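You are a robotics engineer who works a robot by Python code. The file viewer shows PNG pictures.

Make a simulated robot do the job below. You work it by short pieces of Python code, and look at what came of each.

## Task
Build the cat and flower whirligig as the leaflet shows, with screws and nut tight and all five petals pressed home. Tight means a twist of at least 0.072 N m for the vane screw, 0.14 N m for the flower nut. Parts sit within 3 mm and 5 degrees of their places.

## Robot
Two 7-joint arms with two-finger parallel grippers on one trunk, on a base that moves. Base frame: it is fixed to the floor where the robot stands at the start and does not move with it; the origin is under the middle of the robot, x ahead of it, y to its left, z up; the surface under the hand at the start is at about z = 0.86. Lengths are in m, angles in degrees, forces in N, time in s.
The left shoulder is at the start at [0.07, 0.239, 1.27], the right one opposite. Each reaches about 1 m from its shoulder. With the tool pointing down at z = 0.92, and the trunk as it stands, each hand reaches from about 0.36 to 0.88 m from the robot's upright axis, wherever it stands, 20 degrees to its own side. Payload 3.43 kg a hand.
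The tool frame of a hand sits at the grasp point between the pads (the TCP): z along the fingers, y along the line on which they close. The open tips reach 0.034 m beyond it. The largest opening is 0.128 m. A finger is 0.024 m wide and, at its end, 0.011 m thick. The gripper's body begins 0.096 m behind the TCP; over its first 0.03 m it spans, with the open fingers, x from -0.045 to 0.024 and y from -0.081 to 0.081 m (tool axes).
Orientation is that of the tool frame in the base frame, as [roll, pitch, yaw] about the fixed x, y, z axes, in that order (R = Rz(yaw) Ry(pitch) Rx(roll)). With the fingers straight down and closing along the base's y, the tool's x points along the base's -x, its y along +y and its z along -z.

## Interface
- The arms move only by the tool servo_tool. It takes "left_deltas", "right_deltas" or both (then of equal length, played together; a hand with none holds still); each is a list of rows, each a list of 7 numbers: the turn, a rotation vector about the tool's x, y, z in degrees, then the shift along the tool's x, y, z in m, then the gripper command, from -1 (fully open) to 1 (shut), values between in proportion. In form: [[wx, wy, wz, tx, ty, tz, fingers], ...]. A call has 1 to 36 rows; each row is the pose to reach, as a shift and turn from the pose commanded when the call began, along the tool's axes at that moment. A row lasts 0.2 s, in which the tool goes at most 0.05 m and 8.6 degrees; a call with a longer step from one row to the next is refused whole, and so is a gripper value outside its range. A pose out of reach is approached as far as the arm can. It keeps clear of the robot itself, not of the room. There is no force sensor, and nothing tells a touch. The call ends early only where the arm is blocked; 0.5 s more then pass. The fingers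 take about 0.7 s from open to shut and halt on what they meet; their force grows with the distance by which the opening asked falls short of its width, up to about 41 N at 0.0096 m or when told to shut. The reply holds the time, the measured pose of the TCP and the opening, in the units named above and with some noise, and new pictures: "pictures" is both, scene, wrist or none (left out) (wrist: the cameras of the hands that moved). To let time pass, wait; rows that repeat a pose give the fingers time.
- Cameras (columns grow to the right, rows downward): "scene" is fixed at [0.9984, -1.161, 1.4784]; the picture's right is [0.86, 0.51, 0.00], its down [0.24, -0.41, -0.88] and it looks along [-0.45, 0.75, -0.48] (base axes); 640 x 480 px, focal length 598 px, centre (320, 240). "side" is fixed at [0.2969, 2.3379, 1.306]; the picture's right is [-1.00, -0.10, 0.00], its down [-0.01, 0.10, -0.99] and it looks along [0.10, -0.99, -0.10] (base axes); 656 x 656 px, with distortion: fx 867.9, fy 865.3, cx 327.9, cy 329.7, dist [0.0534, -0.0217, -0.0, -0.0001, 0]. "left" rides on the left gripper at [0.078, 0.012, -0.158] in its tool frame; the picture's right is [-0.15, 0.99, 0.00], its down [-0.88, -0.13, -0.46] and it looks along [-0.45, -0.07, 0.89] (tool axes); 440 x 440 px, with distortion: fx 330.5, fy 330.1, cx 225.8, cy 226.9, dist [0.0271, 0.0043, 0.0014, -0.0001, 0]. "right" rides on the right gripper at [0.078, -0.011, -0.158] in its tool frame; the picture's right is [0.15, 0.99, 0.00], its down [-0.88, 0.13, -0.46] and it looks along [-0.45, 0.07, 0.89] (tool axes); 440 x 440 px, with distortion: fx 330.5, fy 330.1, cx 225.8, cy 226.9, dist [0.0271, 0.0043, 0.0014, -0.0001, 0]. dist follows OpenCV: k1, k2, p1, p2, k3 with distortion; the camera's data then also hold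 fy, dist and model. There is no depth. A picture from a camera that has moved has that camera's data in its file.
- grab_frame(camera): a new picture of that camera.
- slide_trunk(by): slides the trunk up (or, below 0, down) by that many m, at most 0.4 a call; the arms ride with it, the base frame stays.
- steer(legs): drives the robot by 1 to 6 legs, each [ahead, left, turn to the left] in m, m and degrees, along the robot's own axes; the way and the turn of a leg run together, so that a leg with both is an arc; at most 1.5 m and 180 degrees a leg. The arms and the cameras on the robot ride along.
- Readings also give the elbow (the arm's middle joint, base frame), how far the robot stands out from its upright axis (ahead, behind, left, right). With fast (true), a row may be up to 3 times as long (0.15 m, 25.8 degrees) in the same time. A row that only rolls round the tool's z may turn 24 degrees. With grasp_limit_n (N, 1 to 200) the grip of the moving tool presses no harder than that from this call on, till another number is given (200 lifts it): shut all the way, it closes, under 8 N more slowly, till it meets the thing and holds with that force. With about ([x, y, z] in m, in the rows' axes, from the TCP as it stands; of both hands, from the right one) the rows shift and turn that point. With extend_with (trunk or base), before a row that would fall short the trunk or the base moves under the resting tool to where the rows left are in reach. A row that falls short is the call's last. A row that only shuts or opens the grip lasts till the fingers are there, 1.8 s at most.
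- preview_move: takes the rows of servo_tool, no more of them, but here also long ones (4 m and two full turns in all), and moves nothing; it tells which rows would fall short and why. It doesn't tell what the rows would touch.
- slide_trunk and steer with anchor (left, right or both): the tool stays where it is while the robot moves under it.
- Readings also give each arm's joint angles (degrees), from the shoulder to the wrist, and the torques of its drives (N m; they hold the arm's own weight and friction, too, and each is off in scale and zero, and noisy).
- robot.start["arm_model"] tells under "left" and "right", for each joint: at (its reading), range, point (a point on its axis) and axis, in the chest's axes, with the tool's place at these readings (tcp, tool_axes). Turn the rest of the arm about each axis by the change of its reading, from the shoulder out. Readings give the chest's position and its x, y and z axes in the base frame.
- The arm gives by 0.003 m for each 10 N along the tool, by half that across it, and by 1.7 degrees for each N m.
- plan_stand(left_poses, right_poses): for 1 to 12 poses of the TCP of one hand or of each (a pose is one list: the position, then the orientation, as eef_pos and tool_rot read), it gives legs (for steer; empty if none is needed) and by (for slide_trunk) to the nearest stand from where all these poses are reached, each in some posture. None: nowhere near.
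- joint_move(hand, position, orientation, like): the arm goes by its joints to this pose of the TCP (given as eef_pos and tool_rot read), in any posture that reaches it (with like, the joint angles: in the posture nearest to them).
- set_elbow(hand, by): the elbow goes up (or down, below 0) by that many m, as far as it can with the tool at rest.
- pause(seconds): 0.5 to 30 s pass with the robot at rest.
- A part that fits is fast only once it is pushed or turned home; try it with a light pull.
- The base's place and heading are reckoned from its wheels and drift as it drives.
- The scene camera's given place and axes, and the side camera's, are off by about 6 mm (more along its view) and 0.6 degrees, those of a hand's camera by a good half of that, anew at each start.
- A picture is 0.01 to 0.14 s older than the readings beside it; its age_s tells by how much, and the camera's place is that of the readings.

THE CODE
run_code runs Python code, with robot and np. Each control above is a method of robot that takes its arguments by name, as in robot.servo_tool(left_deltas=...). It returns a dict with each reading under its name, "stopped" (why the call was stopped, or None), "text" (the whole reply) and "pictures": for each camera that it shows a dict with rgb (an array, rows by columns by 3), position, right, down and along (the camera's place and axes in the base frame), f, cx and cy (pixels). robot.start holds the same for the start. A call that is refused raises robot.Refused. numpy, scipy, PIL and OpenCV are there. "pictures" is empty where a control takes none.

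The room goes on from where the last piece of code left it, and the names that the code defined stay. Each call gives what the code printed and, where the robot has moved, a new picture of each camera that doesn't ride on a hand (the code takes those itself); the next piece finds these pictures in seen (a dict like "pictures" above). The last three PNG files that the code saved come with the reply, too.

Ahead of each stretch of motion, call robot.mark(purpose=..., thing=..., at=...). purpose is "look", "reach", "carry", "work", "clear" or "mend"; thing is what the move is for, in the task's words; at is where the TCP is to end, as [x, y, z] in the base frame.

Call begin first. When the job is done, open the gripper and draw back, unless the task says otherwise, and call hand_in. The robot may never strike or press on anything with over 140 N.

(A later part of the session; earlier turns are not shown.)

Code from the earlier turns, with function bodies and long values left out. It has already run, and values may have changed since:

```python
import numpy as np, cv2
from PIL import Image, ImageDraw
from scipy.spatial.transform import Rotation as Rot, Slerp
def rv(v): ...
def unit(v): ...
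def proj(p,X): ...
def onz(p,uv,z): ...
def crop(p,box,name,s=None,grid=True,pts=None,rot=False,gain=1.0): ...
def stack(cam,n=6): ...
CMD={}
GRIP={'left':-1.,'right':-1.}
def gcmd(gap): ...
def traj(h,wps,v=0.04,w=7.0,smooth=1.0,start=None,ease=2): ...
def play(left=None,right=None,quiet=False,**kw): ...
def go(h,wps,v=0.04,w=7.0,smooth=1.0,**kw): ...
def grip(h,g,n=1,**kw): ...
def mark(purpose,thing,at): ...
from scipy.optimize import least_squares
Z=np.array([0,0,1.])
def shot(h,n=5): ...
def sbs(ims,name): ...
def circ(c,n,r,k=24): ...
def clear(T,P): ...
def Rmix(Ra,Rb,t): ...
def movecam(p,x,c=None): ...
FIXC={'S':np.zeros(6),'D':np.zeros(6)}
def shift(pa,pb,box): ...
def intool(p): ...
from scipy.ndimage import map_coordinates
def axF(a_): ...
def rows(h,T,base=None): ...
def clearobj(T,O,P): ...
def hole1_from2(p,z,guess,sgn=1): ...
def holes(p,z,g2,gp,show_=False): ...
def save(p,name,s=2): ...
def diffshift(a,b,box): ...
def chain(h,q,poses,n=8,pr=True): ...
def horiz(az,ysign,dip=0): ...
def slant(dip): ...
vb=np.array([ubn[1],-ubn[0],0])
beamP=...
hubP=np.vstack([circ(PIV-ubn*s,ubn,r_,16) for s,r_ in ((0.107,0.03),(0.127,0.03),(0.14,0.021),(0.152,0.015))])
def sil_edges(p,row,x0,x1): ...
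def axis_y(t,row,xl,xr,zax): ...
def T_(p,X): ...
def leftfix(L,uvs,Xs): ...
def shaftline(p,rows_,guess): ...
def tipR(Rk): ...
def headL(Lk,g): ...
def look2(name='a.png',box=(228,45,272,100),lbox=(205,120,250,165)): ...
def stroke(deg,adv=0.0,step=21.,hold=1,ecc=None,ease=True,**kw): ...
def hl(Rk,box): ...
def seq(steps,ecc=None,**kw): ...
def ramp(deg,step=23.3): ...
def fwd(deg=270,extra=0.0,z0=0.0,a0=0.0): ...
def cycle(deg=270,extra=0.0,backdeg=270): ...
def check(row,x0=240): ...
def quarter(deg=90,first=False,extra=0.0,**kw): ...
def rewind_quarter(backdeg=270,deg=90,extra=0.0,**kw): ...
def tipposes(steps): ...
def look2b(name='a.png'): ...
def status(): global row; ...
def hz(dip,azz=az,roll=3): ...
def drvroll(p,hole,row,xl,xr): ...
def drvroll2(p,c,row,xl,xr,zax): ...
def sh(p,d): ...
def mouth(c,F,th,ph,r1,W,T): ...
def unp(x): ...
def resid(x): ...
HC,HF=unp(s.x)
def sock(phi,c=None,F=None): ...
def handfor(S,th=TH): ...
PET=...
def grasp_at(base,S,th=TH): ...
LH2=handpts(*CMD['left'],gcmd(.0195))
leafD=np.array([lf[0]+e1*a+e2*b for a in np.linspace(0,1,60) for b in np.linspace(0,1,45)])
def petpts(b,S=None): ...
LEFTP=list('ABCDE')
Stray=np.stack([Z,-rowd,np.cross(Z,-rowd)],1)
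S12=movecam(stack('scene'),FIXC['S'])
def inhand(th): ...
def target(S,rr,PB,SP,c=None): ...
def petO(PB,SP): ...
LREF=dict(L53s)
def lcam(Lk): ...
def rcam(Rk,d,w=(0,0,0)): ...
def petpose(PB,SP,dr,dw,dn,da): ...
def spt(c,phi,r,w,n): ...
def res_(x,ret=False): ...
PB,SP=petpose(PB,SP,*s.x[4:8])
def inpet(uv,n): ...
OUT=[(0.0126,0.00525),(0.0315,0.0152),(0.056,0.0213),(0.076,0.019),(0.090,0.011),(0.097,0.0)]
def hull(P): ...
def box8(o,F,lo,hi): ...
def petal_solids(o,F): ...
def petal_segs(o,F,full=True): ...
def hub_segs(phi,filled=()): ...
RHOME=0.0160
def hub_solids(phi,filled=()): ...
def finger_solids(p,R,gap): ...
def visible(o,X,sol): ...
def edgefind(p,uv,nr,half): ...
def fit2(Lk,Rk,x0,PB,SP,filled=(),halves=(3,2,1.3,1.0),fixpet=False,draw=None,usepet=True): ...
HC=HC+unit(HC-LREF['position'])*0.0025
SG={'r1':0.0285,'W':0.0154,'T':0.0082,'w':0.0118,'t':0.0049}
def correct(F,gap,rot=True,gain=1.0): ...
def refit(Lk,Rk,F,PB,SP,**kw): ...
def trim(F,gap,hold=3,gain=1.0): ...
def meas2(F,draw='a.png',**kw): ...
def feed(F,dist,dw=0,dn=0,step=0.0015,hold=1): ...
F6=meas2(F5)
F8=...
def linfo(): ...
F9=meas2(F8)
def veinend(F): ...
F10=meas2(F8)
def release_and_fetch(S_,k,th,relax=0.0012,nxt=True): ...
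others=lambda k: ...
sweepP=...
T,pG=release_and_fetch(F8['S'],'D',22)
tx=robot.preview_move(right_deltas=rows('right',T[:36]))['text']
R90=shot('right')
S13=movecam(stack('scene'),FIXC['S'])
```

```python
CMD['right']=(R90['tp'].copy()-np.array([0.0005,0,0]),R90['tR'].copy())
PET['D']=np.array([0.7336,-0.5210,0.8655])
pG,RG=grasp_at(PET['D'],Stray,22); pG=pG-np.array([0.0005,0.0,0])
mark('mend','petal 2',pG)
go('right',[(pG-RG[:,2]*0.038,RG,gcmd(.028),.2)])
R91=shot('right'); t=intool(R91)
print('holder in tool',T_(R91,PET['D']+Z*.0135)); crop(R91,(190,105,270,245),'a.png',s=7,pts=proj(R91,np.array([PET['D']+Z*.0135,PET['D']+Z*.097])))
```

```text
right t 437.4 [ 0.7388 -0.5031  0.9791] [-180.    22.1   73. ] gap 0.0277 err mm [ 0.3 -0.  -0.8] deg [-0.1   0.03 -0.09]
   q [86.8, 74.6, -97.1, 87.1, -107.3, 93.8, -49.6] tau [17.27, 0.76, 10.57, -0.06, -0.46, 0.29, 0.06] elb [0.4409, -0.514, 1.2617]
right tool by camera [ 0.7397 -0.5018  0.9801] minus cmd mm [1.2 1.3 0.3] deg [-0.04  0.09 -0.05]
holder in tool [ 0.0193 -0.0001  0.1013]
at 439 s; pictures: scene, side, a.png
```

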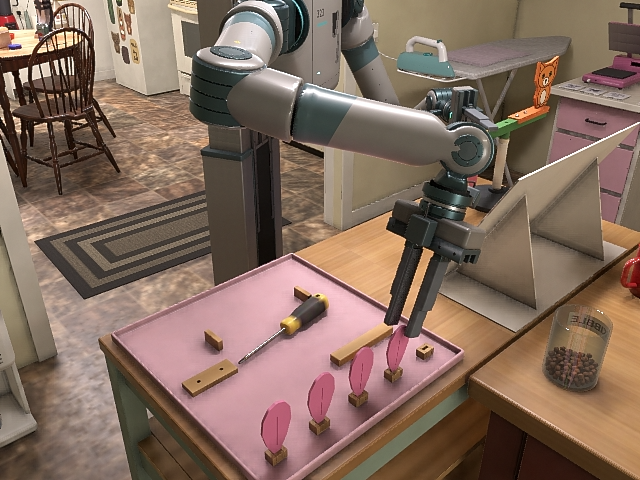

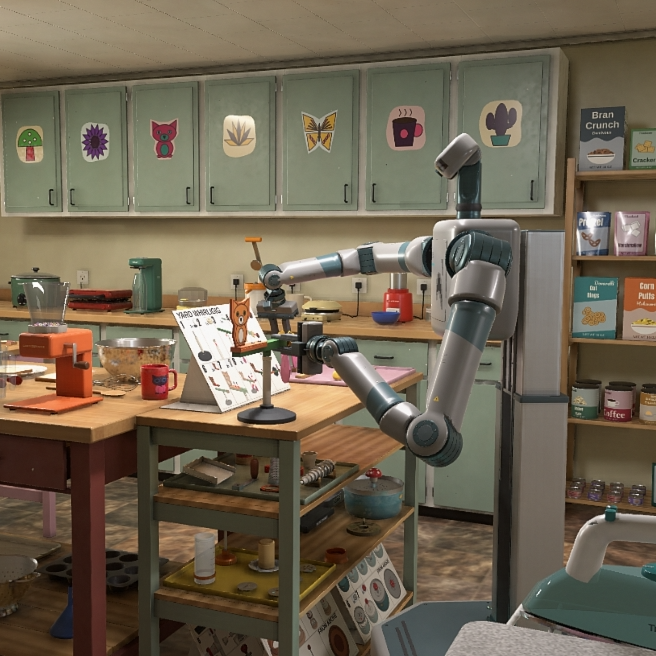

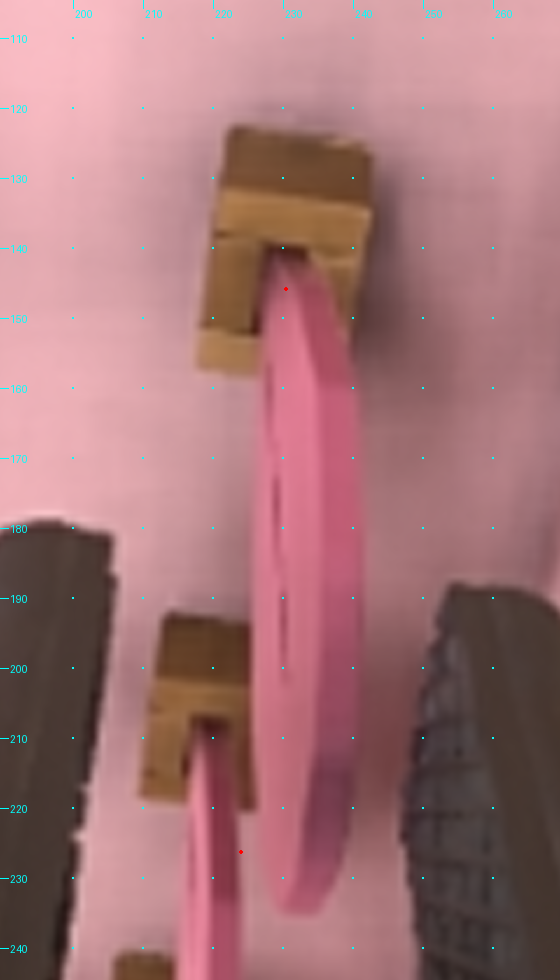

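```python
print('C',onz(R91,(219.8,211.5),0.879),PET['C'])
mark('reach','petal 2',pG)
go('right',[(pG,RG,gcmd(.021),.3)])
grip('right',1,grasp_limit_n=40)
def hubphi(Lk,filled,guess,span=40):
    best=[]
    for g in np.arange(guess-span,guess+span+1,4.):
        Lq=lcam(Lk); S_=[]
        sol=hub_solids(g,filled); G=np.array(hub_segs(g,filled)); X=np.vstack([G[:,0]*(1-t_)+G[:,1]*t_ for t_ in (.25,.5,.75)]); v=visible(Lq['position'],X,sol)
        im=Lk['rgb'].astype(np.float32); gm=np.sqrt(sum(cv2.Sobel(im[:,:,c],cv2.CV_32F,1,0)**2+cv2.Sobel(im[:,:,c],cv2.CV_32F,0,1)**2 for c in range(3))); gm=cv2.GaussianBlur(np.minimum(gm,300),(0,0),0.8)
        uv=proj(Lq,X[v]); best.append((map_coordinates(gm,[uv[:,1],uv[:,0]],order=1).mean(),g))
    g=max(best)[1]; x=np.zeros(13); x[3]=g; x[7:10]=[0.0007,-0.0006,0]
    return x,sorted(best)[-3:]
La=shot('left',3); Lb=shot('left',3); print('moving?',np.abs(La['rgb'][60:170,150:430]-Lb['rgb'][60:170,150:430]).mean())
FILLED=(2,)
x,b=hubphi(Lb,FILLED,36,24); print(b)
FH=fit2(Lb,None,x,None,None,filled=FILLED,usepet=False,halves=(2.5,1.5,1.0),draw='a.png')
```

```text
C [ 0.7129 -0.5925  0.879 ] [ 0.7117 -0.5903  0.8655]
right t 440.5 [ 0.7347 -0.5154  0.9444] [-179.9   22.    73. ] gap 0.021 err mm [ 0.3  1.3 -0.2] deg [ 0.03  0.09 -0.13]
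   q [83.2, 74.7, -98.0, 84.9, -107.9, 89.1, -50.3] tau [16.05, 2.56, 9.33, 0.75, -0.56, 0.26, 0.01] elb [0.4416, -0.5145, 1.2518]
right t 441.4 [ 0.7361 -0.5157  0.9449] [179.9  22.2  72.9] gap 0.003 err mm [1.7 1.  0.3] deg [-0.22 -0.03 -0.15]
   q [83.1, 74.6, -98.0, 85.2, -108.3, 89.2, -49.8] tau [15.56, 3.17, 9.16, -0.16, -0.6, 0.16, 0.06] elb [0.4416, -0.5145, 1.2518]
left tool by camera [0.6459 0.1275 1.0485] minus cmd mm [1.2 0.8 1.4] deg [ 0.1   0.34 -0.55]
left tool by camera [0.6459 0.1275 1.0485] minus cmd mm [1.2 0.8 1.4] deg [ 0.1   0.34 -0.56]
moving? 3.5865405
[(np.float32(173.11412), np.float64(32.0)), (np.float32(203.82875), np.float64(40.0)), (np.float32(205.15668), np.float64(36.0))]
phi 37.1 med 0.33 n [320]  camR [0. 0. 0.] camL [0.9 0.6 0.1]
at 442 s; pictures: scene, side, a.png
```

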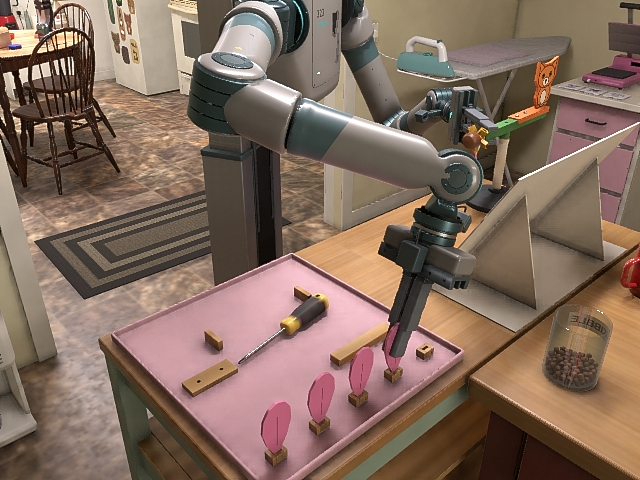

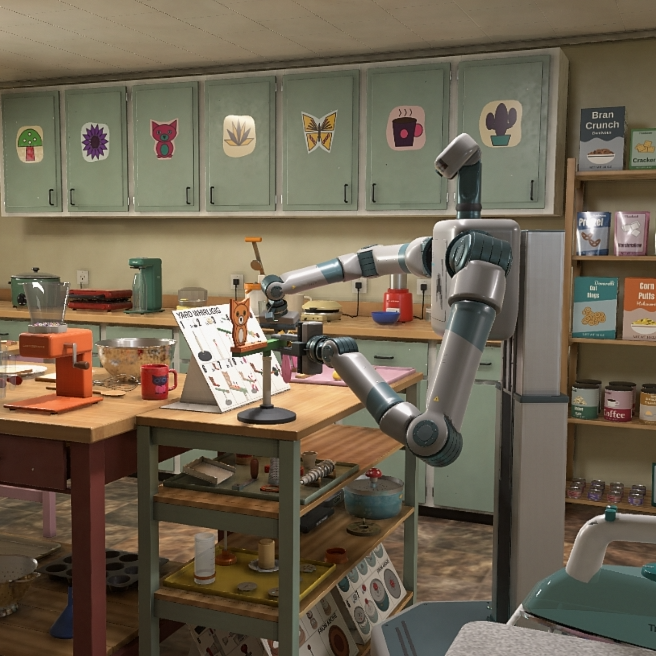

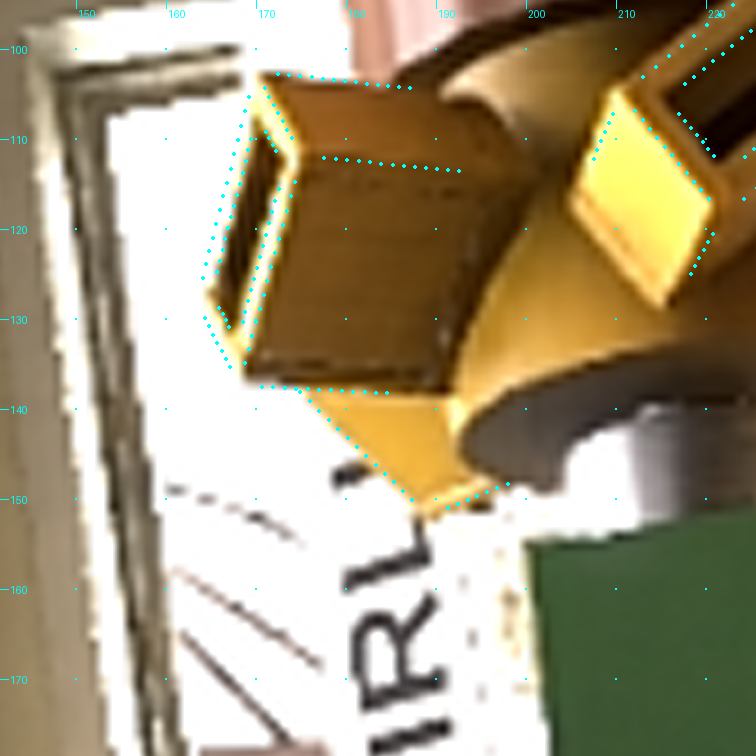

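```python
def fit2(Lk,Rk,x0,PB,SP,filled=(),halves=(3,2,1.3,1.0),fixpet=False,draw=None,usepet=True):
    """x: right cam shift 0:3, phi 3, petal dr,dw,da 4:7, left cam shift 7:10, right rot 10:13, hub tilt 13:15"""
    def tilt(cam,Q):
        q=dict(cam)
        for k in ('position','tp'): q[k]=HC+Q@(cam[k]-HC)
        for k in ('right','down','along','tR'): q[k]=Q@cam[k]
        return q
    def scene(x):
        Q=rv(np.radians(x[13])*Z+np.radians(x[14])*vb)
        Lq=lcam(Lk); Lq['position']=Lq['position']+x[7:10]; Lq=tilt(Lq,Q)
        Rq=tilt(rcam(Rk,x[:3],x[10:13]),Q) if Rk is not None else None
        G=hub_segs(x[3],filled); wt=np.ones(len(G)); wt[:12]=2.0
        for k in filled: S_=sock(x[3]+72*k); g_=petal_segs(HC+S_[:,0]*RHOME,S_,False); G+=g_; wt=np.r_[wt,np.ones(len(g_))*0.4]
        pw=Sw=None
        if usepet:
            pb,sp=petpose(PB,SP,x[4],x[5],0,x[6]); pw=Rq['tp']+Rq['tR']@pb; Sw=Rq['tR']@sp; g_=petal_segs(pw,Sw); G+=g_; wt=np.r_[wt,np.ones(len(g_))*1.3]
        return Lq,Rq,np.array(G),pw,Sw,wt
    x=np.zeros(15); x[:len(x0)]=x0
    sig=np.r_[[.003]*3,5,([.00002,.00002,.01] if fixpet else [.001,.002,1.5]),.0007,.0007,.0005,[.15]*3,.5,.5]; xc=x.copy(); xc[:3]=0; xc[7:]=0; xc[7:9]=[.0006,-.0003]
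    for half in halves:
        Lq,Rq,G,pw,Sw,wt=scene(x); sol=hub_solids(x[3],filled)+finger_solids(LREF['tp'],LREF['tR'],.0195)
        if usepet: sol+=petal_solids(pw,Sw)+finger_solids(Rq['tp'],Rq['tR'],.004)
        data=[]
        for ci,cam in enumerate((Lq,Rq)):
            if cam is None: continue
            A=proj(cam,G[:,0]); B=proj(cam,G[:,1]); ln=np.linalg.norm(B-A,axis=1); idx=[];tt=[]
            for j in range(len(G)):
                if ln[j]>3.5:
                    m=int(min(max(ln[j]/1.5,1),14)); e=1.2/ln[j]; idx+=[j]*m; tt+=list(np.linspace(e,1-e,m+2)[1:-1])
            idx=np.array(idx); tt=np.array(tt); X=G[idx,0]*(1-tt[:,None])+G[idx,1]*tt[:,None]; uv=proj(cam,X)
            v=visible(cam['position'],X,sol)&(uv.min(1)>4)&(uv.max(1)<435)&(uv[:,1]<295); idx,tt,uv=idx[v],tt[v],uv[v]
            d=(B-A)[idx]/ln[idx,None]; nr=np.c_[-d[:,1],d[:,0]]
            o,ok,st=edgefind(cam,uv,nr,half); data.append((ci,idx[ok],tt[ok],(uv+o[:,None]*nr)[ok],nr[ok],uv))
        def f(x):
            Lq,Rq,G,_,_,_=scene(x); o=[]
            for ci,idx,tt,q,nr,_ in data:
                X=G[idx,0]*(1-tt[:,None])+G[idx,1]*tt[:,None]; o.append(((proj((Lq,Rq)[ci],X)-q)*nr).sum(1)*wt[idx])
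            return np.concatenate(o+[np.tile((x-xc)/sig*0.2,4)])
        so=least_squares(f,x,x_scale=np.maximum(sig,np.r_[[.001]*3,1,0,0,0,[0]*8]),loss='soft_l1',f_scale=0.35,max_nfev=14); x=so.x
    Lq,Rq,G,pw,Sw,wt=scene(x); S_=sock(x[3]); out={'x':x,'S':S_,'Rq':Rq,'Lq':Lq,'pw':pw,'Sw':Sw}
    txt='phi %.1f med %.2f n %s '%(x[3],np.median(np.abs(so.fun)),[len(d[1]) for d in data])
    if usepet:
        out['off']=S_.T@(pw-HC); out['rot']=np.degrees(Rot.from_matrix(S_.T@Sw).as_rotvec())
        txt+='stem r,w,n mm %s rot %s inhand %s'%(np.round(out['off']*1e3,2),np.round(out['rot'],2),np.round(x[4:7]*[1e3,1e3,1],2))
    print(txt,'camR',np.round(x[:3]*1e3,1),'camL',np.round(x[7:10]*1e3,1),'tilt',np.round(x[13:],2))
    if draw:
        ims=[]
        for (ci,idx,tt,q,nr,uv),cam in zip(data,(Lq,Rq)):
            c=proj(cam,HC+S_[:,0]*(0.036 if ci==0 else 0.027))[0]; hw=50 if ci==0 else 32; bx=(int(c[0]-hw),int(c[1]-hw),int(c[0]+hw),int(c[1]+hw)); sc=int(800/2/hw)
            I=crop(cam,bx,draw,s=sc,gain=1.15); D=ImageDraw.Draw(I)
            for u in uv:
                a,b=(u[0]-bx[0]+.5)*sc,(u[1]-bx[1]+.5)*sc; D.ellipse([a-1.3,b-1.3,a+1.3,b+1.3],fill=(0,255,255))
            ims.append(I)
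        sbs(ims,draw)
    return out
def carry_petal(k,th,phi,gap=0.010,bias=np.array([0.0005,-0.0008,0.001])):
    global PB,SP
    PB,SP=inhand(th); PB=PB+SP@np.array([0.0012,0,0]); S_=sock(phi)
    pT,RT=target(S_,SG['r1']+gap,PB,SP); pT=pT-bias
    pr,Rr=CMD['right']; out=unit(S_[:,0]+Z*0.8)
    w=[(pr+Z*.022,Rr,1,.3),(pr+np.array([-0.015,0.0,.08]),Rr,1,.8),(np.array([0.68,min(-0.30,pr[1]+0.2),1.14]),Rmix(Rr,RT,.28),1),(np.array([max(0.66,pT[0]-.01),-0.08,1.205]),Rmix(Rr,RT,.78),1),(pT+out*0.028,RT,1,.7),(pT,RT,1,.3)]
    T=traj('right',w,v=.042,w=7.8); T=T+[T[-1]]
    O=petO(PB,SP); oth=[petpts(PET[j]) for j in LEFTP if j!=k]
    fl=np.vstack([hubP,beamP,LH2]+[petpts(HC+sock(phi+72*j)[:,0]*RHOME,sock(phi+72*j)) for j in FILLED])
    cl=[clear(T,leafD),clear(T,fl),clearobj(T,O,fl),clearobj(T,O,leafD)]+([clearobj(T,O,np.vstack(oth))] if oth else [])
    print(len(T),cl); tx=robot.preview_move(right_deltas=rows('right',T[:36]))['text']; print(tx)
    return T,pT,('every row' in tx and len(T)<=36 and cl[0][0]>0.02 and cl[1][0]>0.012)
T,pT,ok=carry_petal('D',22,37.1)
if ok:
    LEFTP.remove('D'); mark('carry','petal 2',pT-sock(37.1)[:,0]*0.022)
    play(right=T)
    Rk=shot('right',6); Lk=shot('left',6); save(Rk,'b.png'); save(Lk,'c1.png')
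    x=np.zeros(15); x[:3]=[0,0.0003,-0.0005]; x[3]=37.1; x[7:10]=FH['x'][7:10]
    F1=fit2(Lk,Rk,x,PB,SP,filled=FILLED,halves=(3,2.5,2,1.3,1.0),draw='a.png')
```

```text
29 [(np.float64(0.0592), 1, 'cam'), (np.float64(0.0499), 28, 'f2'), (np.float64(0.0111), 27), (np.float64(0.1), 10), (np.float64(0.0268), 3)]
every row is in reach
right t 448.6 [0.7101 0.0507 1.1406] [ 159.8   -9.3 -164.1] gap 0.003 err mm [ 2.5  0.8 -1.7] deg [-0.05 -0.05  0.02]
   q [90.4, 38.3, -76.4, 98.8, -68.8, 91.6, -121.1] tau [25.5, 0.21, 10.37, 1.04, 0.23, -0.2, 0.16] elb [0.6266, -0.3161, 1.2814]
right tool by camera [0.7109 0.0501 1.1407] minus cmd mm [ 3.4  0.2 -1.6] deg [-0.11 -0.03  0.09]
left tool by camera [0.6449 0.1266 1.0484] minus cmd mm [ 0.2 -0.2  1.3] deg [ 0.03  0.34 -0.78]
phi 35.1 med 0.33 n [359, 243] stem r,w,n mm [34.06  7.19  1.43] rot [-0.03  1.01 -2.63] inhand [-2.27  2.26 -4.33] camR [-1.3  2.9 -0.2] camL [ 0.8  0.7 -0.1] tilt [-0.66 -0.07]
at 450 s; pictures: scene, side, b.png, c1.png, a.png
```

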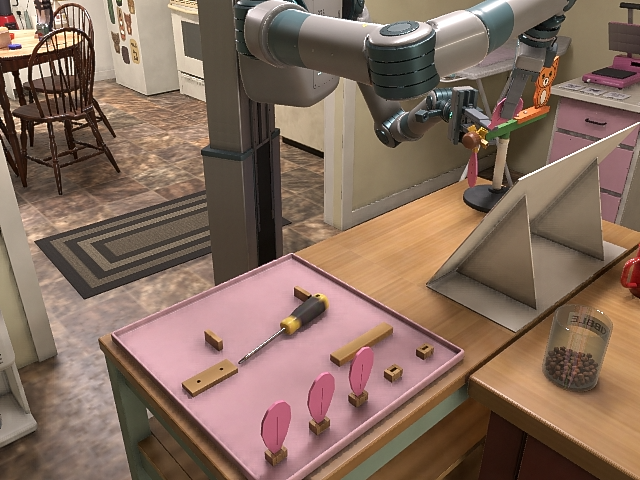

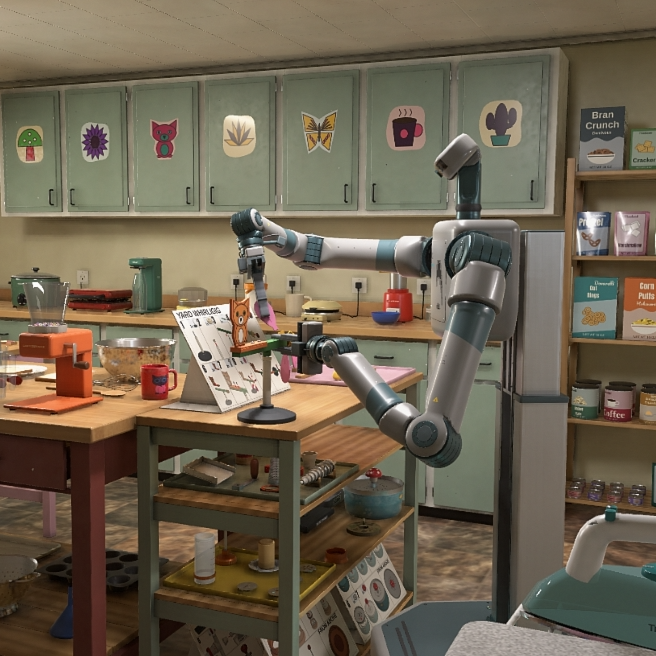

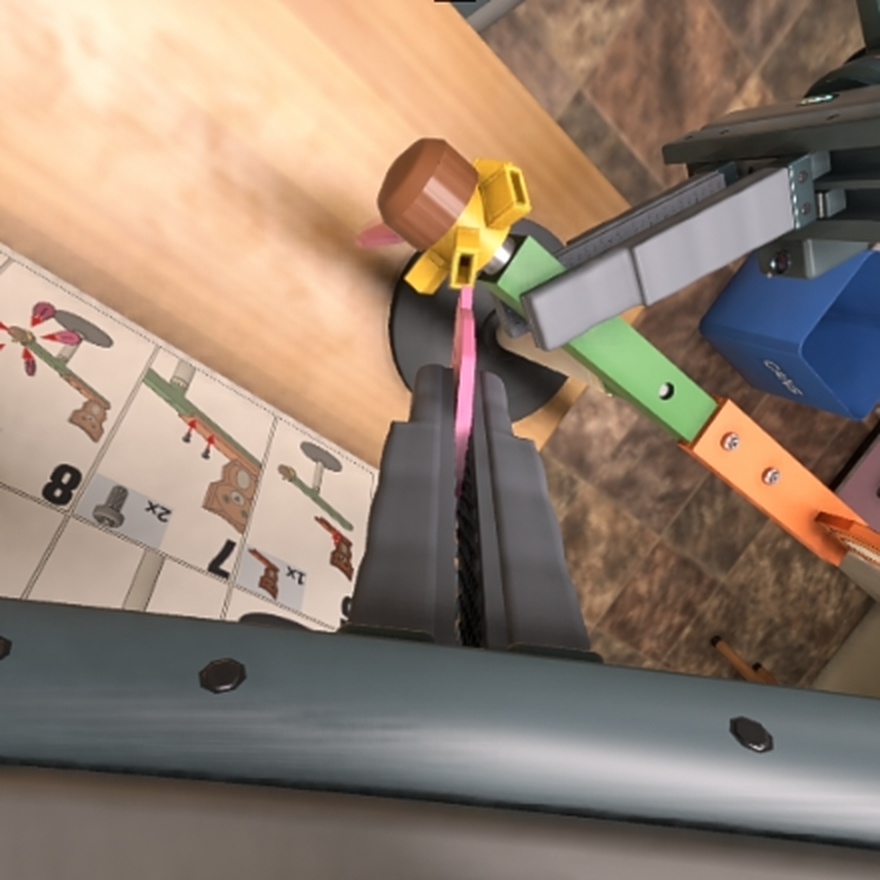

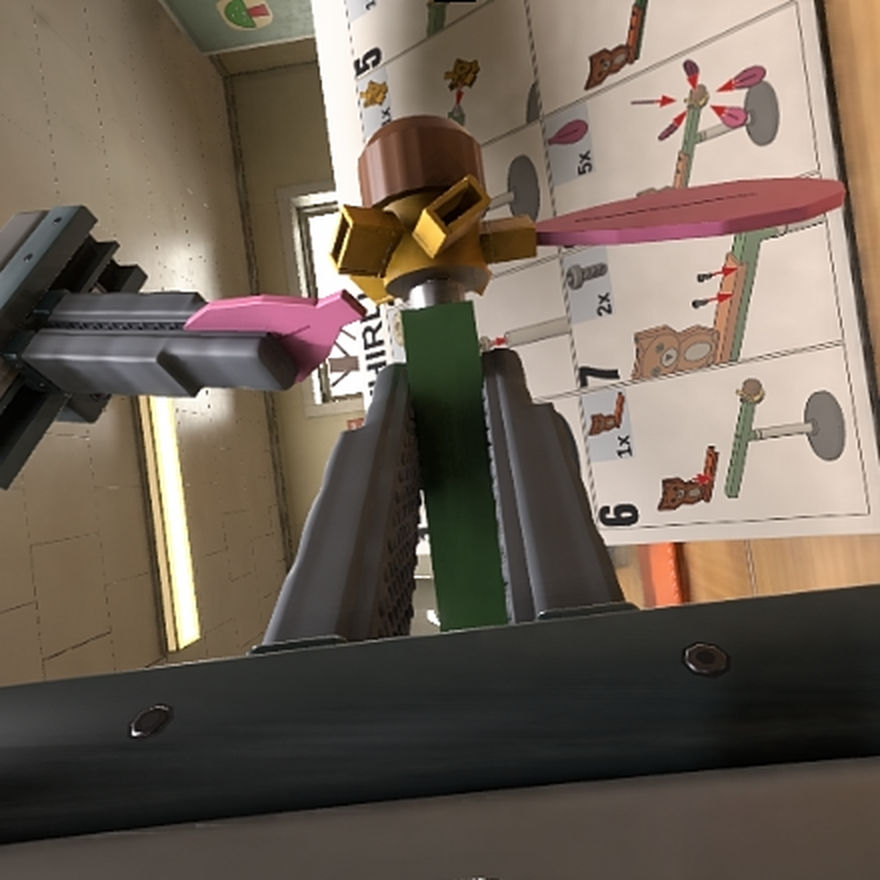

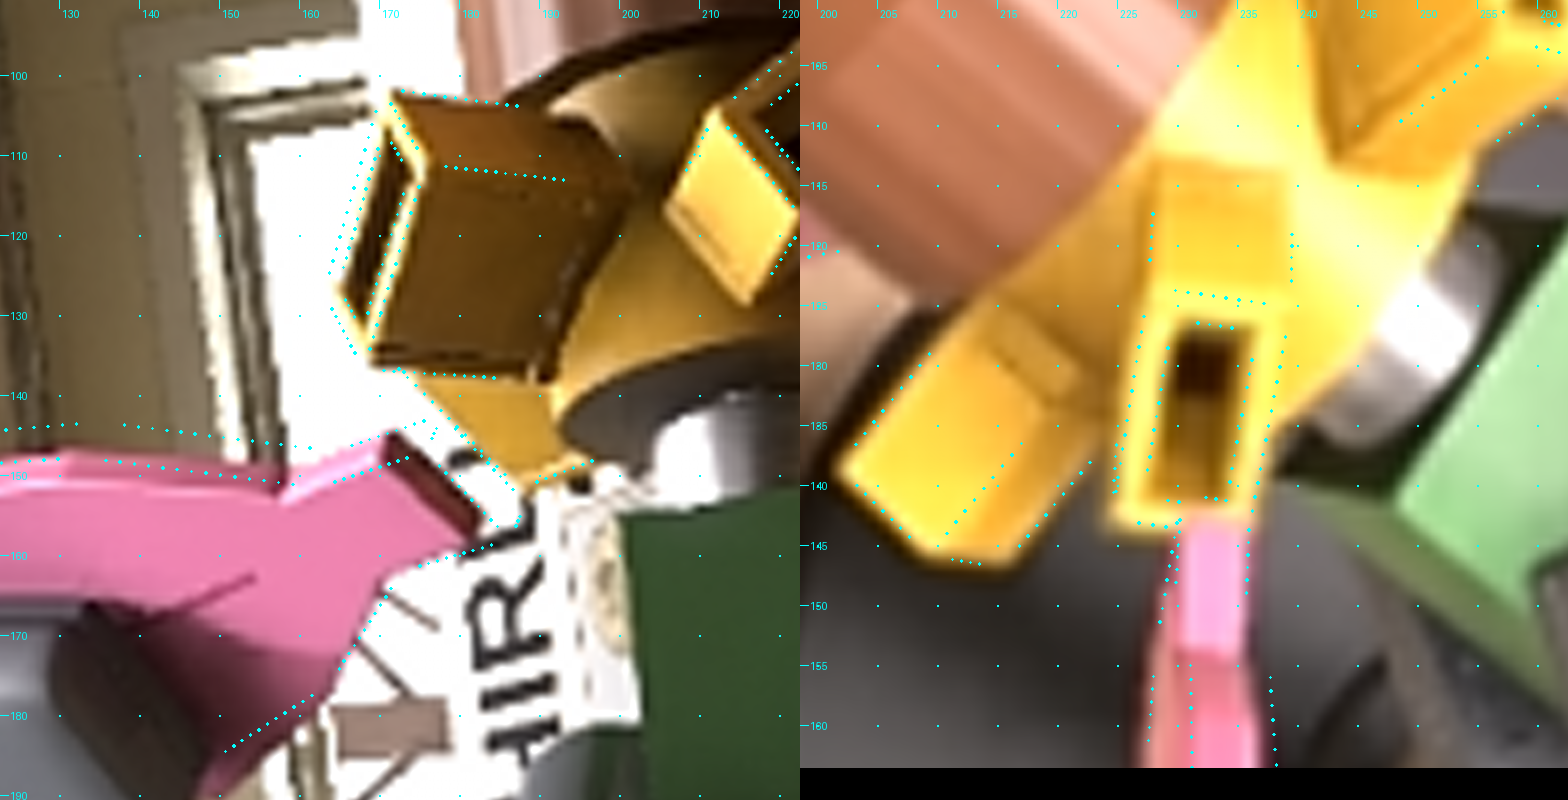

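```python
def pinkmask(p):
    im=p['rgb'].astype(float); return ((im[:,:,0]>im[:,:,1]+22)&(im[:,:,2]>im[:,:,1]+4)).astype(np.float32)
gridP=np.array([(r_,w_) for r_ in np.arange(-0.008,0.040,0.001) for w_ in np.arange(-0.024,0.0241,0.001)])
hwid=np.interp(gridP[:,0],[0]+[o[0] for o in OUT],[0.00525]+[o[1] for o in OUT]); insideP=(gridP[:,0]>=0)&(np.abs(gridP[:,1])<=hwid)
nearP=(np.abs(gridP[:,1])<=hwid+0.006)
def pinit(F,Lk,Rk,filled):
    x=F['x'].copy(); Lq,Rq=F['Lq'],F['Rq']; M=cv2.GaussianBlur(pinkmask(Lk),(0,0),0.7); MR=cv2.GaussianBlur(pinkmask(Rk),(0,0),0.7); best=[]
    sol=hub_solids(x[3],filled)+finger_solids(Rq['tp'],Rq['tR'],.004)
    for da in (-2,0,2):
      for dr in np.arange(-0.005,0.0051,0.001):
        for dw in np.arange(-0.006,0.0061,0.001):
            pb,sp=petpose(PB,SP,dr,dw,0,da); pw=Rq['tp']+Rq['tR']@pb; Sw=Rq['tR']@sp
            X=pw+gridP[nearP]@Sw[:,:2].T; uv=proj(Lq,X); m=map_coordinates(M,[uv[:,1],uv[:,0]],order=1)
            if not best: vis=visible(Lq['position'],X,sol)
            ins=insideP[nearP]; sc=(m[ins&vis].mean()-m[~ins&vis].mean())
            ur=proj(Rq,pw+np.array([[a,-0.00525,0] for a in (0.002,0.004,-0.002,-0.004)])@Sw.T); mr=map_coordinates(MR,[ur[:,1],ur[:,0]],order=1)
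            best.append((sc+0.1*(mr[:2].mean()-mr[2:].mean()),dr,dw,da))
    b=max(best); print('init',np.round(b,4)); x[4:7]=b[1:]; return x
x=pinit(F1,Lk,Rk,FILLED)
F1=fit2(Lk,Rk,x,PB,SP,filled=FILLED,halves=(2,1.5,1.2,1.0),draw='a.png')
def tiptrack(n=8):
    out=[]
    for i in range(n):
        g=robot.grab_frame(camera='left'); m=pinkmask(g['pictures']['left'])[60:140,330:432]; yy,xx=np.mgrid[60:140,330:432]
        out.append((g['taken'] if not isinstance(g['taken'],dict) else 0,round(float((m*yy).sum()/m.sum()),2)))
    return out
print(tiptrack())
```

```text
init [ 0.8717 -0.001   0.002  -2.    ]
phi 35.1 med 0.33 n [400, 264] stem r,w,n mm [36.33  6.49  1.38] rot [0.01 1.02 1.91] inhand [-0.57  1.78  0.21] camR [-1.3  2.7  0.4] camL [ 0.9  0.6 -0.1] tilt [-0.76 -0.05]
[('', 108.45), ('', 108.38), ('', 108.53), ('', 108.19), ('', 108.16), ('', 108.37), ('', 108.56), ('', 108.4)]
at 450 s; pictures: a.png
```

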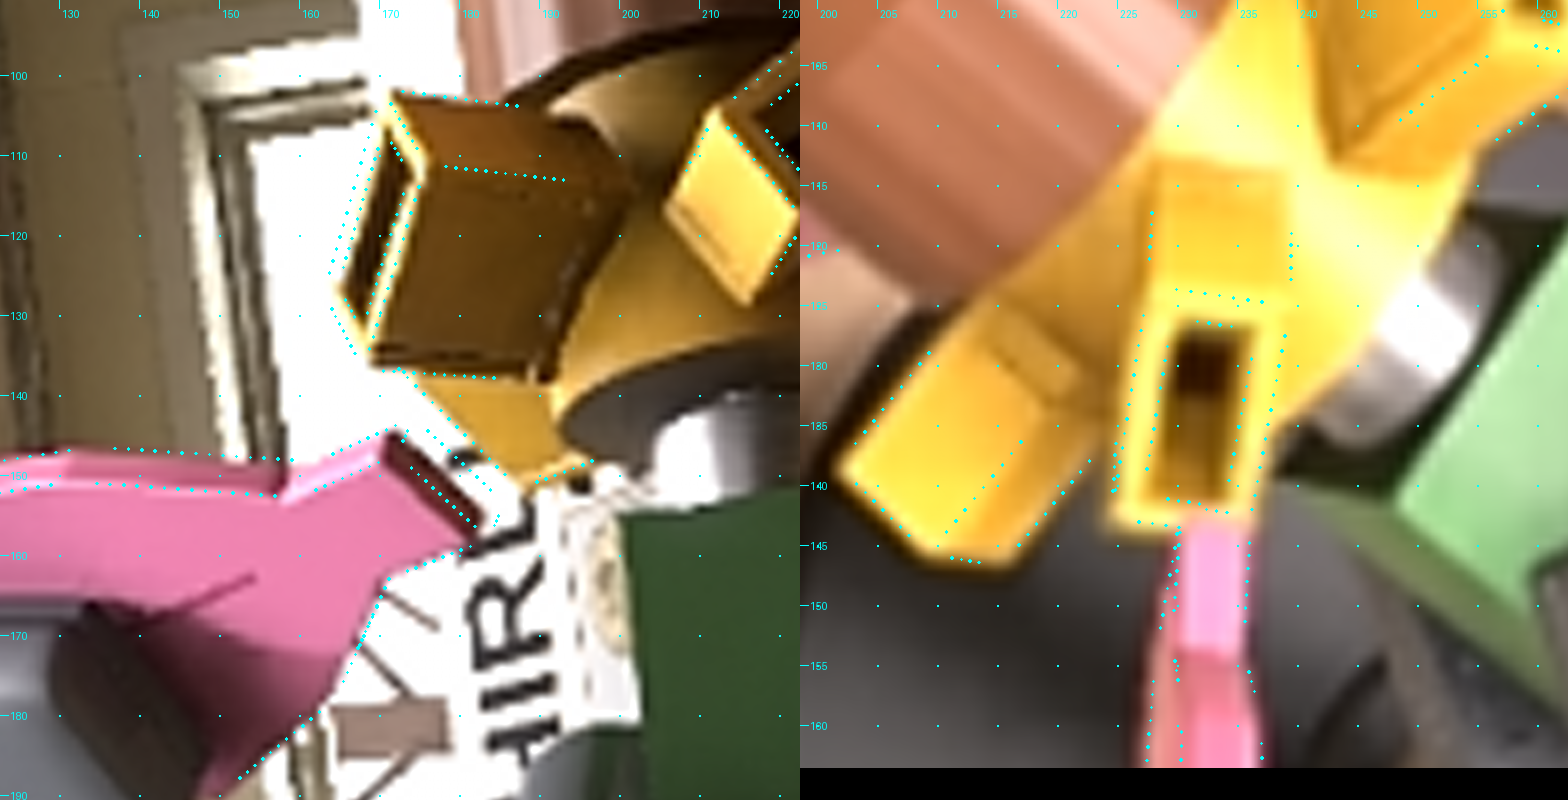

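```python
def cornerfit(F,ptsL,ptsR):
    Lq,Rq=F['Lq'],F['Rq']
    def f(y):
        pb,sp=petpose(PB,SP,y[0],y[1],0,y[2]); pw=Rq['tp']+Rq['tR']@pb; Sw=Rq['tR']@sp
        o=[proj(Lq,pw+Sw@np.array(P_))[0]-uv for P_,uv in ptsL]+[proj(Rq,pw+Sw@np.array(P_))[0]-uv for P_,uv in ptsR]
        return np.r_[np.ravel(o),(y[2]-F['x'][6])/0.5*0.4]
    s_=least_squares(f,F['x'][4:7],x_scale=[.001,.001,1]); print(np.round(s_.x*[1e3,1e3,1],2),np.round(s_.fun,1))
    x=F['x'].copy(); x[4:7]=s_.x
    pb,sp=petpose(PB,SP,x[4],x[5],0,x[6]); print('off',np.round(F['S'].T@(Rq['tp']+Rq['tR']@pb-HC)*1e3,2)); return x
hw_,ht_,sl_=.00525,.002,.0126
KL=[(0,-hw_,ht_),(0,hw_,ht_),(0,-hw_,-ht_),(0,hw_,-ht_),(sl_,-hw_,ht_),(sl_,hw_,ht_),(.0227,0,ht_)]
KR=[(0,-hw_,-ht_),(0,-hw_,ht_),(sl_,-hw_,-ht_),(sl_,-hw_,ht_)]
x=cornerfit(F1,list(zip(KL,[(170.3,147.7),(180.3,158.5),(171.5,144.2),(183.1,154.8),(157.8,152.8),(170.2,164.2),(154.4,162.7)])),list(zip(KR,[(230.4,142.7),(235.6,143.0),(229.9,153.7),(235.4,154.0)])))
F1=fit2(Lk,Rk,x,PB,SP,filled=FILLED,halves=(1.0,0.8),fixpet=True,draw='a.png')
```

```text
[1.22 1.46 0.16] [-0.4  0.1  1.1 -0.2  0.5 -1.   0.2 -1.  -0.   0.3 -1.  -1.1  0.  -0.7 -0.1  0.2  0.5  0.8 -0.5  0.4 -0.   1.  -0. ]
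off [38.13  6.22  1.35]
phi 35.0 med 0.31 n [371, 244] stem r,w,n mm [38.1   6.4   1.38] rot [0.01 1.07 1.94] inhand [1.23 1.47 0.15] camR [-1.2  2.8  0.4] camL [ 0.8  0.6 -0.1] tilt [-0.62  0.06]
at 450 s; pictures: a.png
```

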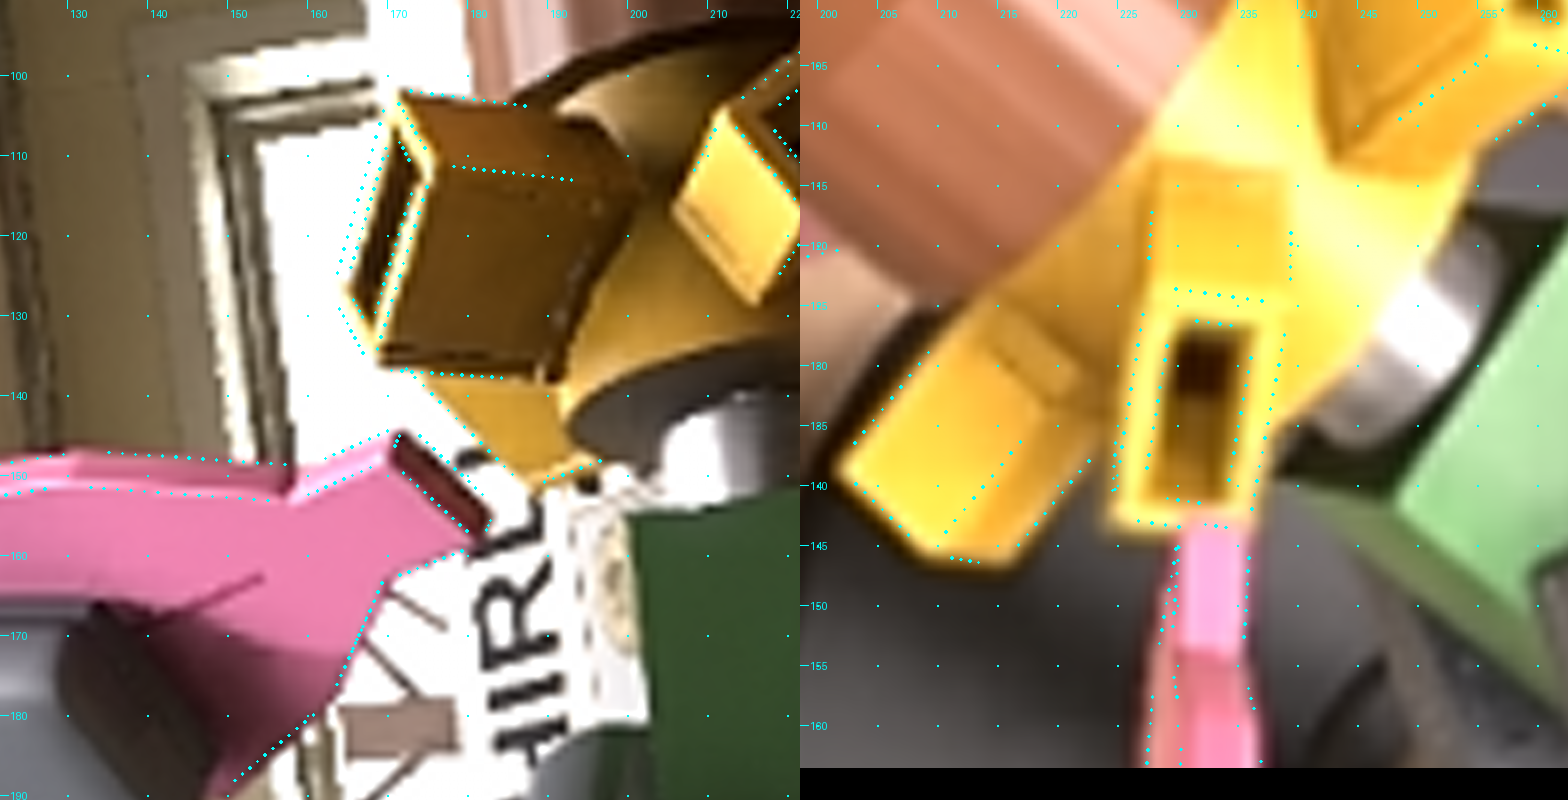

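```python
def approach(F,gap,rotgain=1.0):
    p,R=CMD['right']; S_=F['S']; d=S_@(np.array([SG['r1']+gap,0,0])-F['off'])
    Q=rv(Rot.from_matrix(S_@F['Sw'].T).as_rotvec()*rotgain); tip=F['pw']-F['Rq']['tp']
    p1=p+d+tip-Q@tip; R1=Q@R; back=S_[:,0]*max(0,(F['off'][0]-SG['r1']-gap))*0.5
    T=traj('right',[(p1+back,R1,1,.2),(p1,R1,1,.1)],v=.04); play(right=T+[T[-1]])
    return d
def meas2(F,draw='a.png',pred=None,halves=(2.2,1.5,1.0,0.8),n=5):
    """pred: expected stem position in the socket frame; the right camera's shift is started from it"""
    global LASTP
    Rk=shot('right',n); Lk=shot('left',n); x=F['x'].copy(); x[10:13]=0; LASTP=(Lk,Rk)
    pb,sp=petpose(PB,SP,x[4],x[5],0,x[6])
    if pred is not None:
        d=HC+F['S']@np.array(pred)-(Rk['tp']+Rk['tR']@pb); x[:3]=0.5*(d+x[:3])
    return fit2(Lk,Rk,x,PB,SP,filled=FILLED,halves=halves,fixpet=True,draw=draw)
mark('carry','petal 2',CMD['right'][0]-F1['S'][:,0]*0.022)
approach(F1,0.0025,0.6)
F2=meas2(F1,pred=(0.031,0,0))
```

```text
right t 451.4 [0.7008 0.049  1.1376] [ 159.8   -9.3 -164.1] gap 0.003 err mm [ 2.   1.5 -1.5] deg [-0.04 -0.02  0.02]
   q [89.7, 39.3, -76.3, 101.2, -69.2, 90.8, -120.0] tau [24.98, -0.04, 9.97, 0.71, 0.04, -0.4, 0.12] elb [0.6206, -0.3245, 1.2795]
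right tool by camera [0.701  0.0475 1.1371] minus cmd mm [ 2.2  0.  -2. ] deg [-0.06 -0.05  0.09]
left tool by camera [0.6449 0.1265 1.0484] minus cmd mm [ 0.2 -0.2  1.3] deg [ 0.01  0.34 -0.75]
phi 35.1 med 0.30 n [372, 206] stem r,w,n mm [29.06 -0.3  -0.14] rot [0.04 1.02 1.78] inhand [1.22 1.46 0.15] camR [-1.3  3.  -0.8] camL [0.5 0.9 0.1] tilt [-0.46 -0.17]
at 452 s; pictures: scene, side, a.png
```

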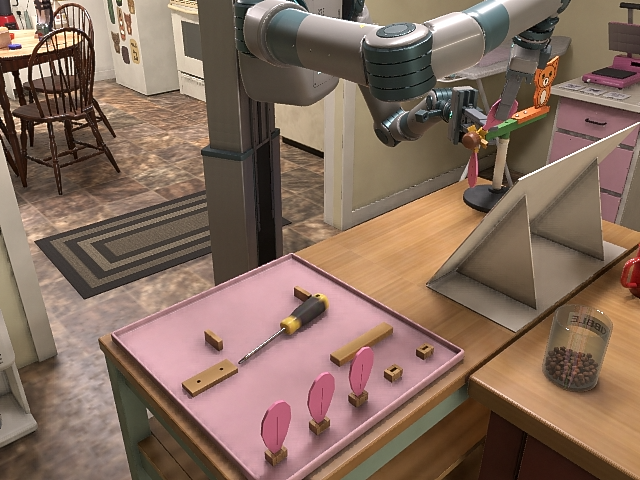

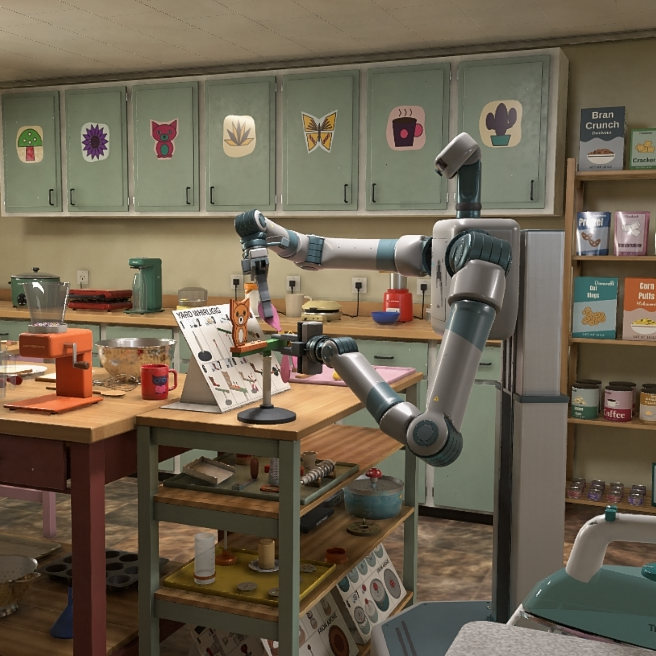

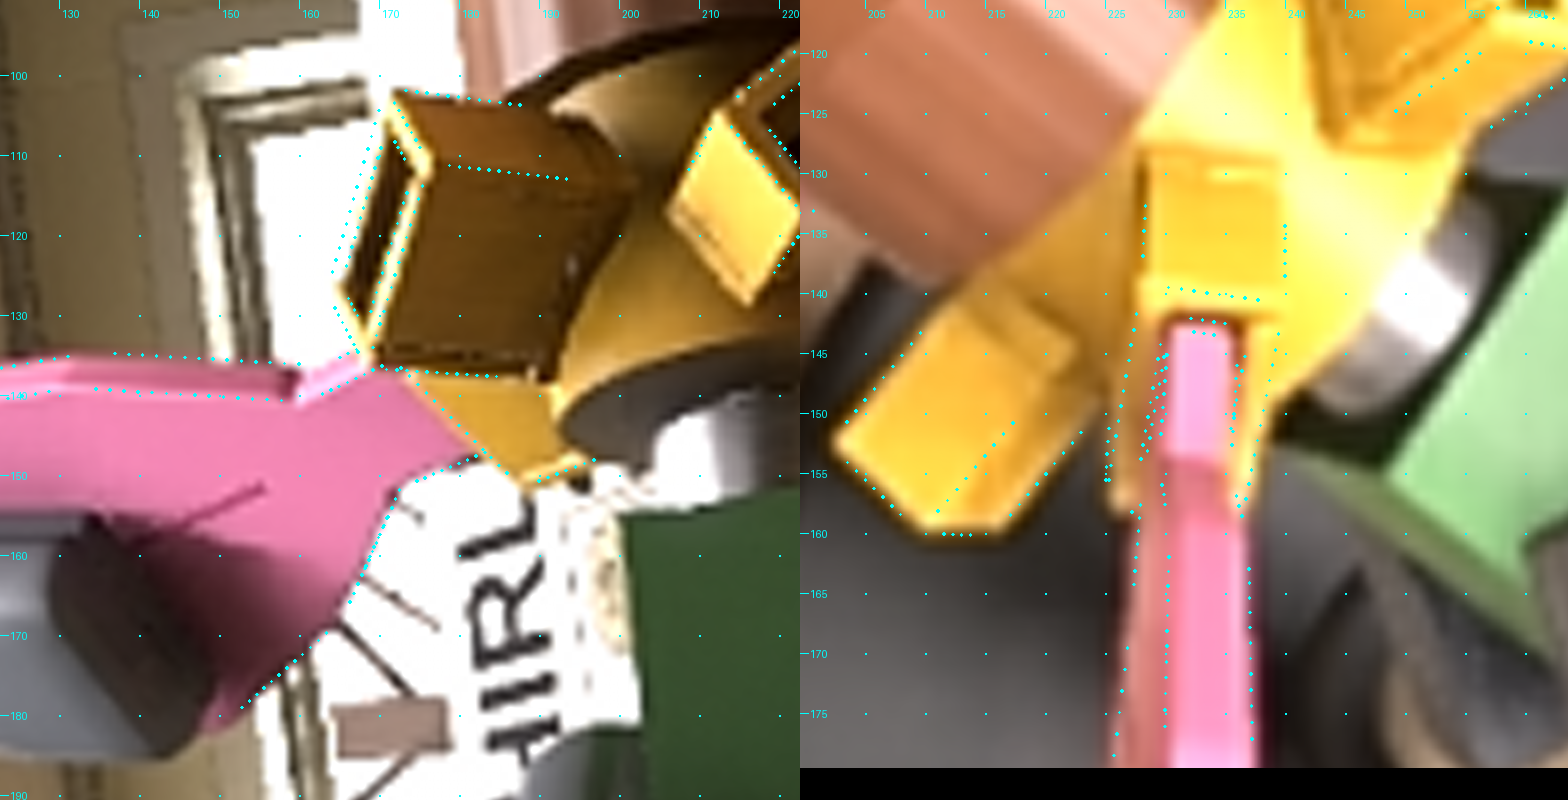

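```python
print(np.round(rv([0,0,1.0]),3)[0],np.degrees(Rot.from_matrix(F2['S']@F2['Sw'].T).as_rotvec()))
mark('work','petal 2',CMD['right'][0]-F2['S'][:,0]*0.0135)
feed(F2,0.004,dw=0.0003,dn=0.0001,step=0.001)
F3=meas2(F2,pred=(0.025,0,0)); linfo()
```

```text
[ 1.    -0.017  0.   ] [-0.4616 -1.9903 -0.1332]
right t 452.8 [0.6987 0.049  1.1348] [ 159.8   -9.3 -164.1] gap 0.003 err mm [ 1.9  0.7 -0.9] deg [-0.04 -0.02  0.02]
   q [89.4, 39.4, -76.4, 101.6, -69.4, 90.5, -119.8] tau [24.94, -0.82, 10.27, 0.08, 0.13, -0.3, 0.04] elb [0.6196, -0.3252, 1.2802]
right tool by camera [0.7003 0.0484 1.1342] minus cmd mm [ 3.5  0.  -1.6] deg [-0.16 -0.03  0.16]
left tool by camera [0.6449 0.1266 1.0484] minus cmd mm [ 0.2 -0.1  1.3] deg [ 0.02  0.34 -0.76]
phi 35.9 med 0.25 n [367, 208] stem r,w,n mm [26.25 -0.12 -0.06] rot [0.04 0.46 1.18] inhand [1.2  1.44 0.15] camR [-1.7  2.8 -0.4] camL [0.6 0.8 0.1] tilt [-0.28 -0.24]
   left [16.4, 0.57, 4.52, 7.08, 0.62, -0.76, 0.4] [0.6452, 0.1287, 1.0484] [-90.1, -0.1, -135.7]
at 453 s; pictures: scene, side, a.png
```

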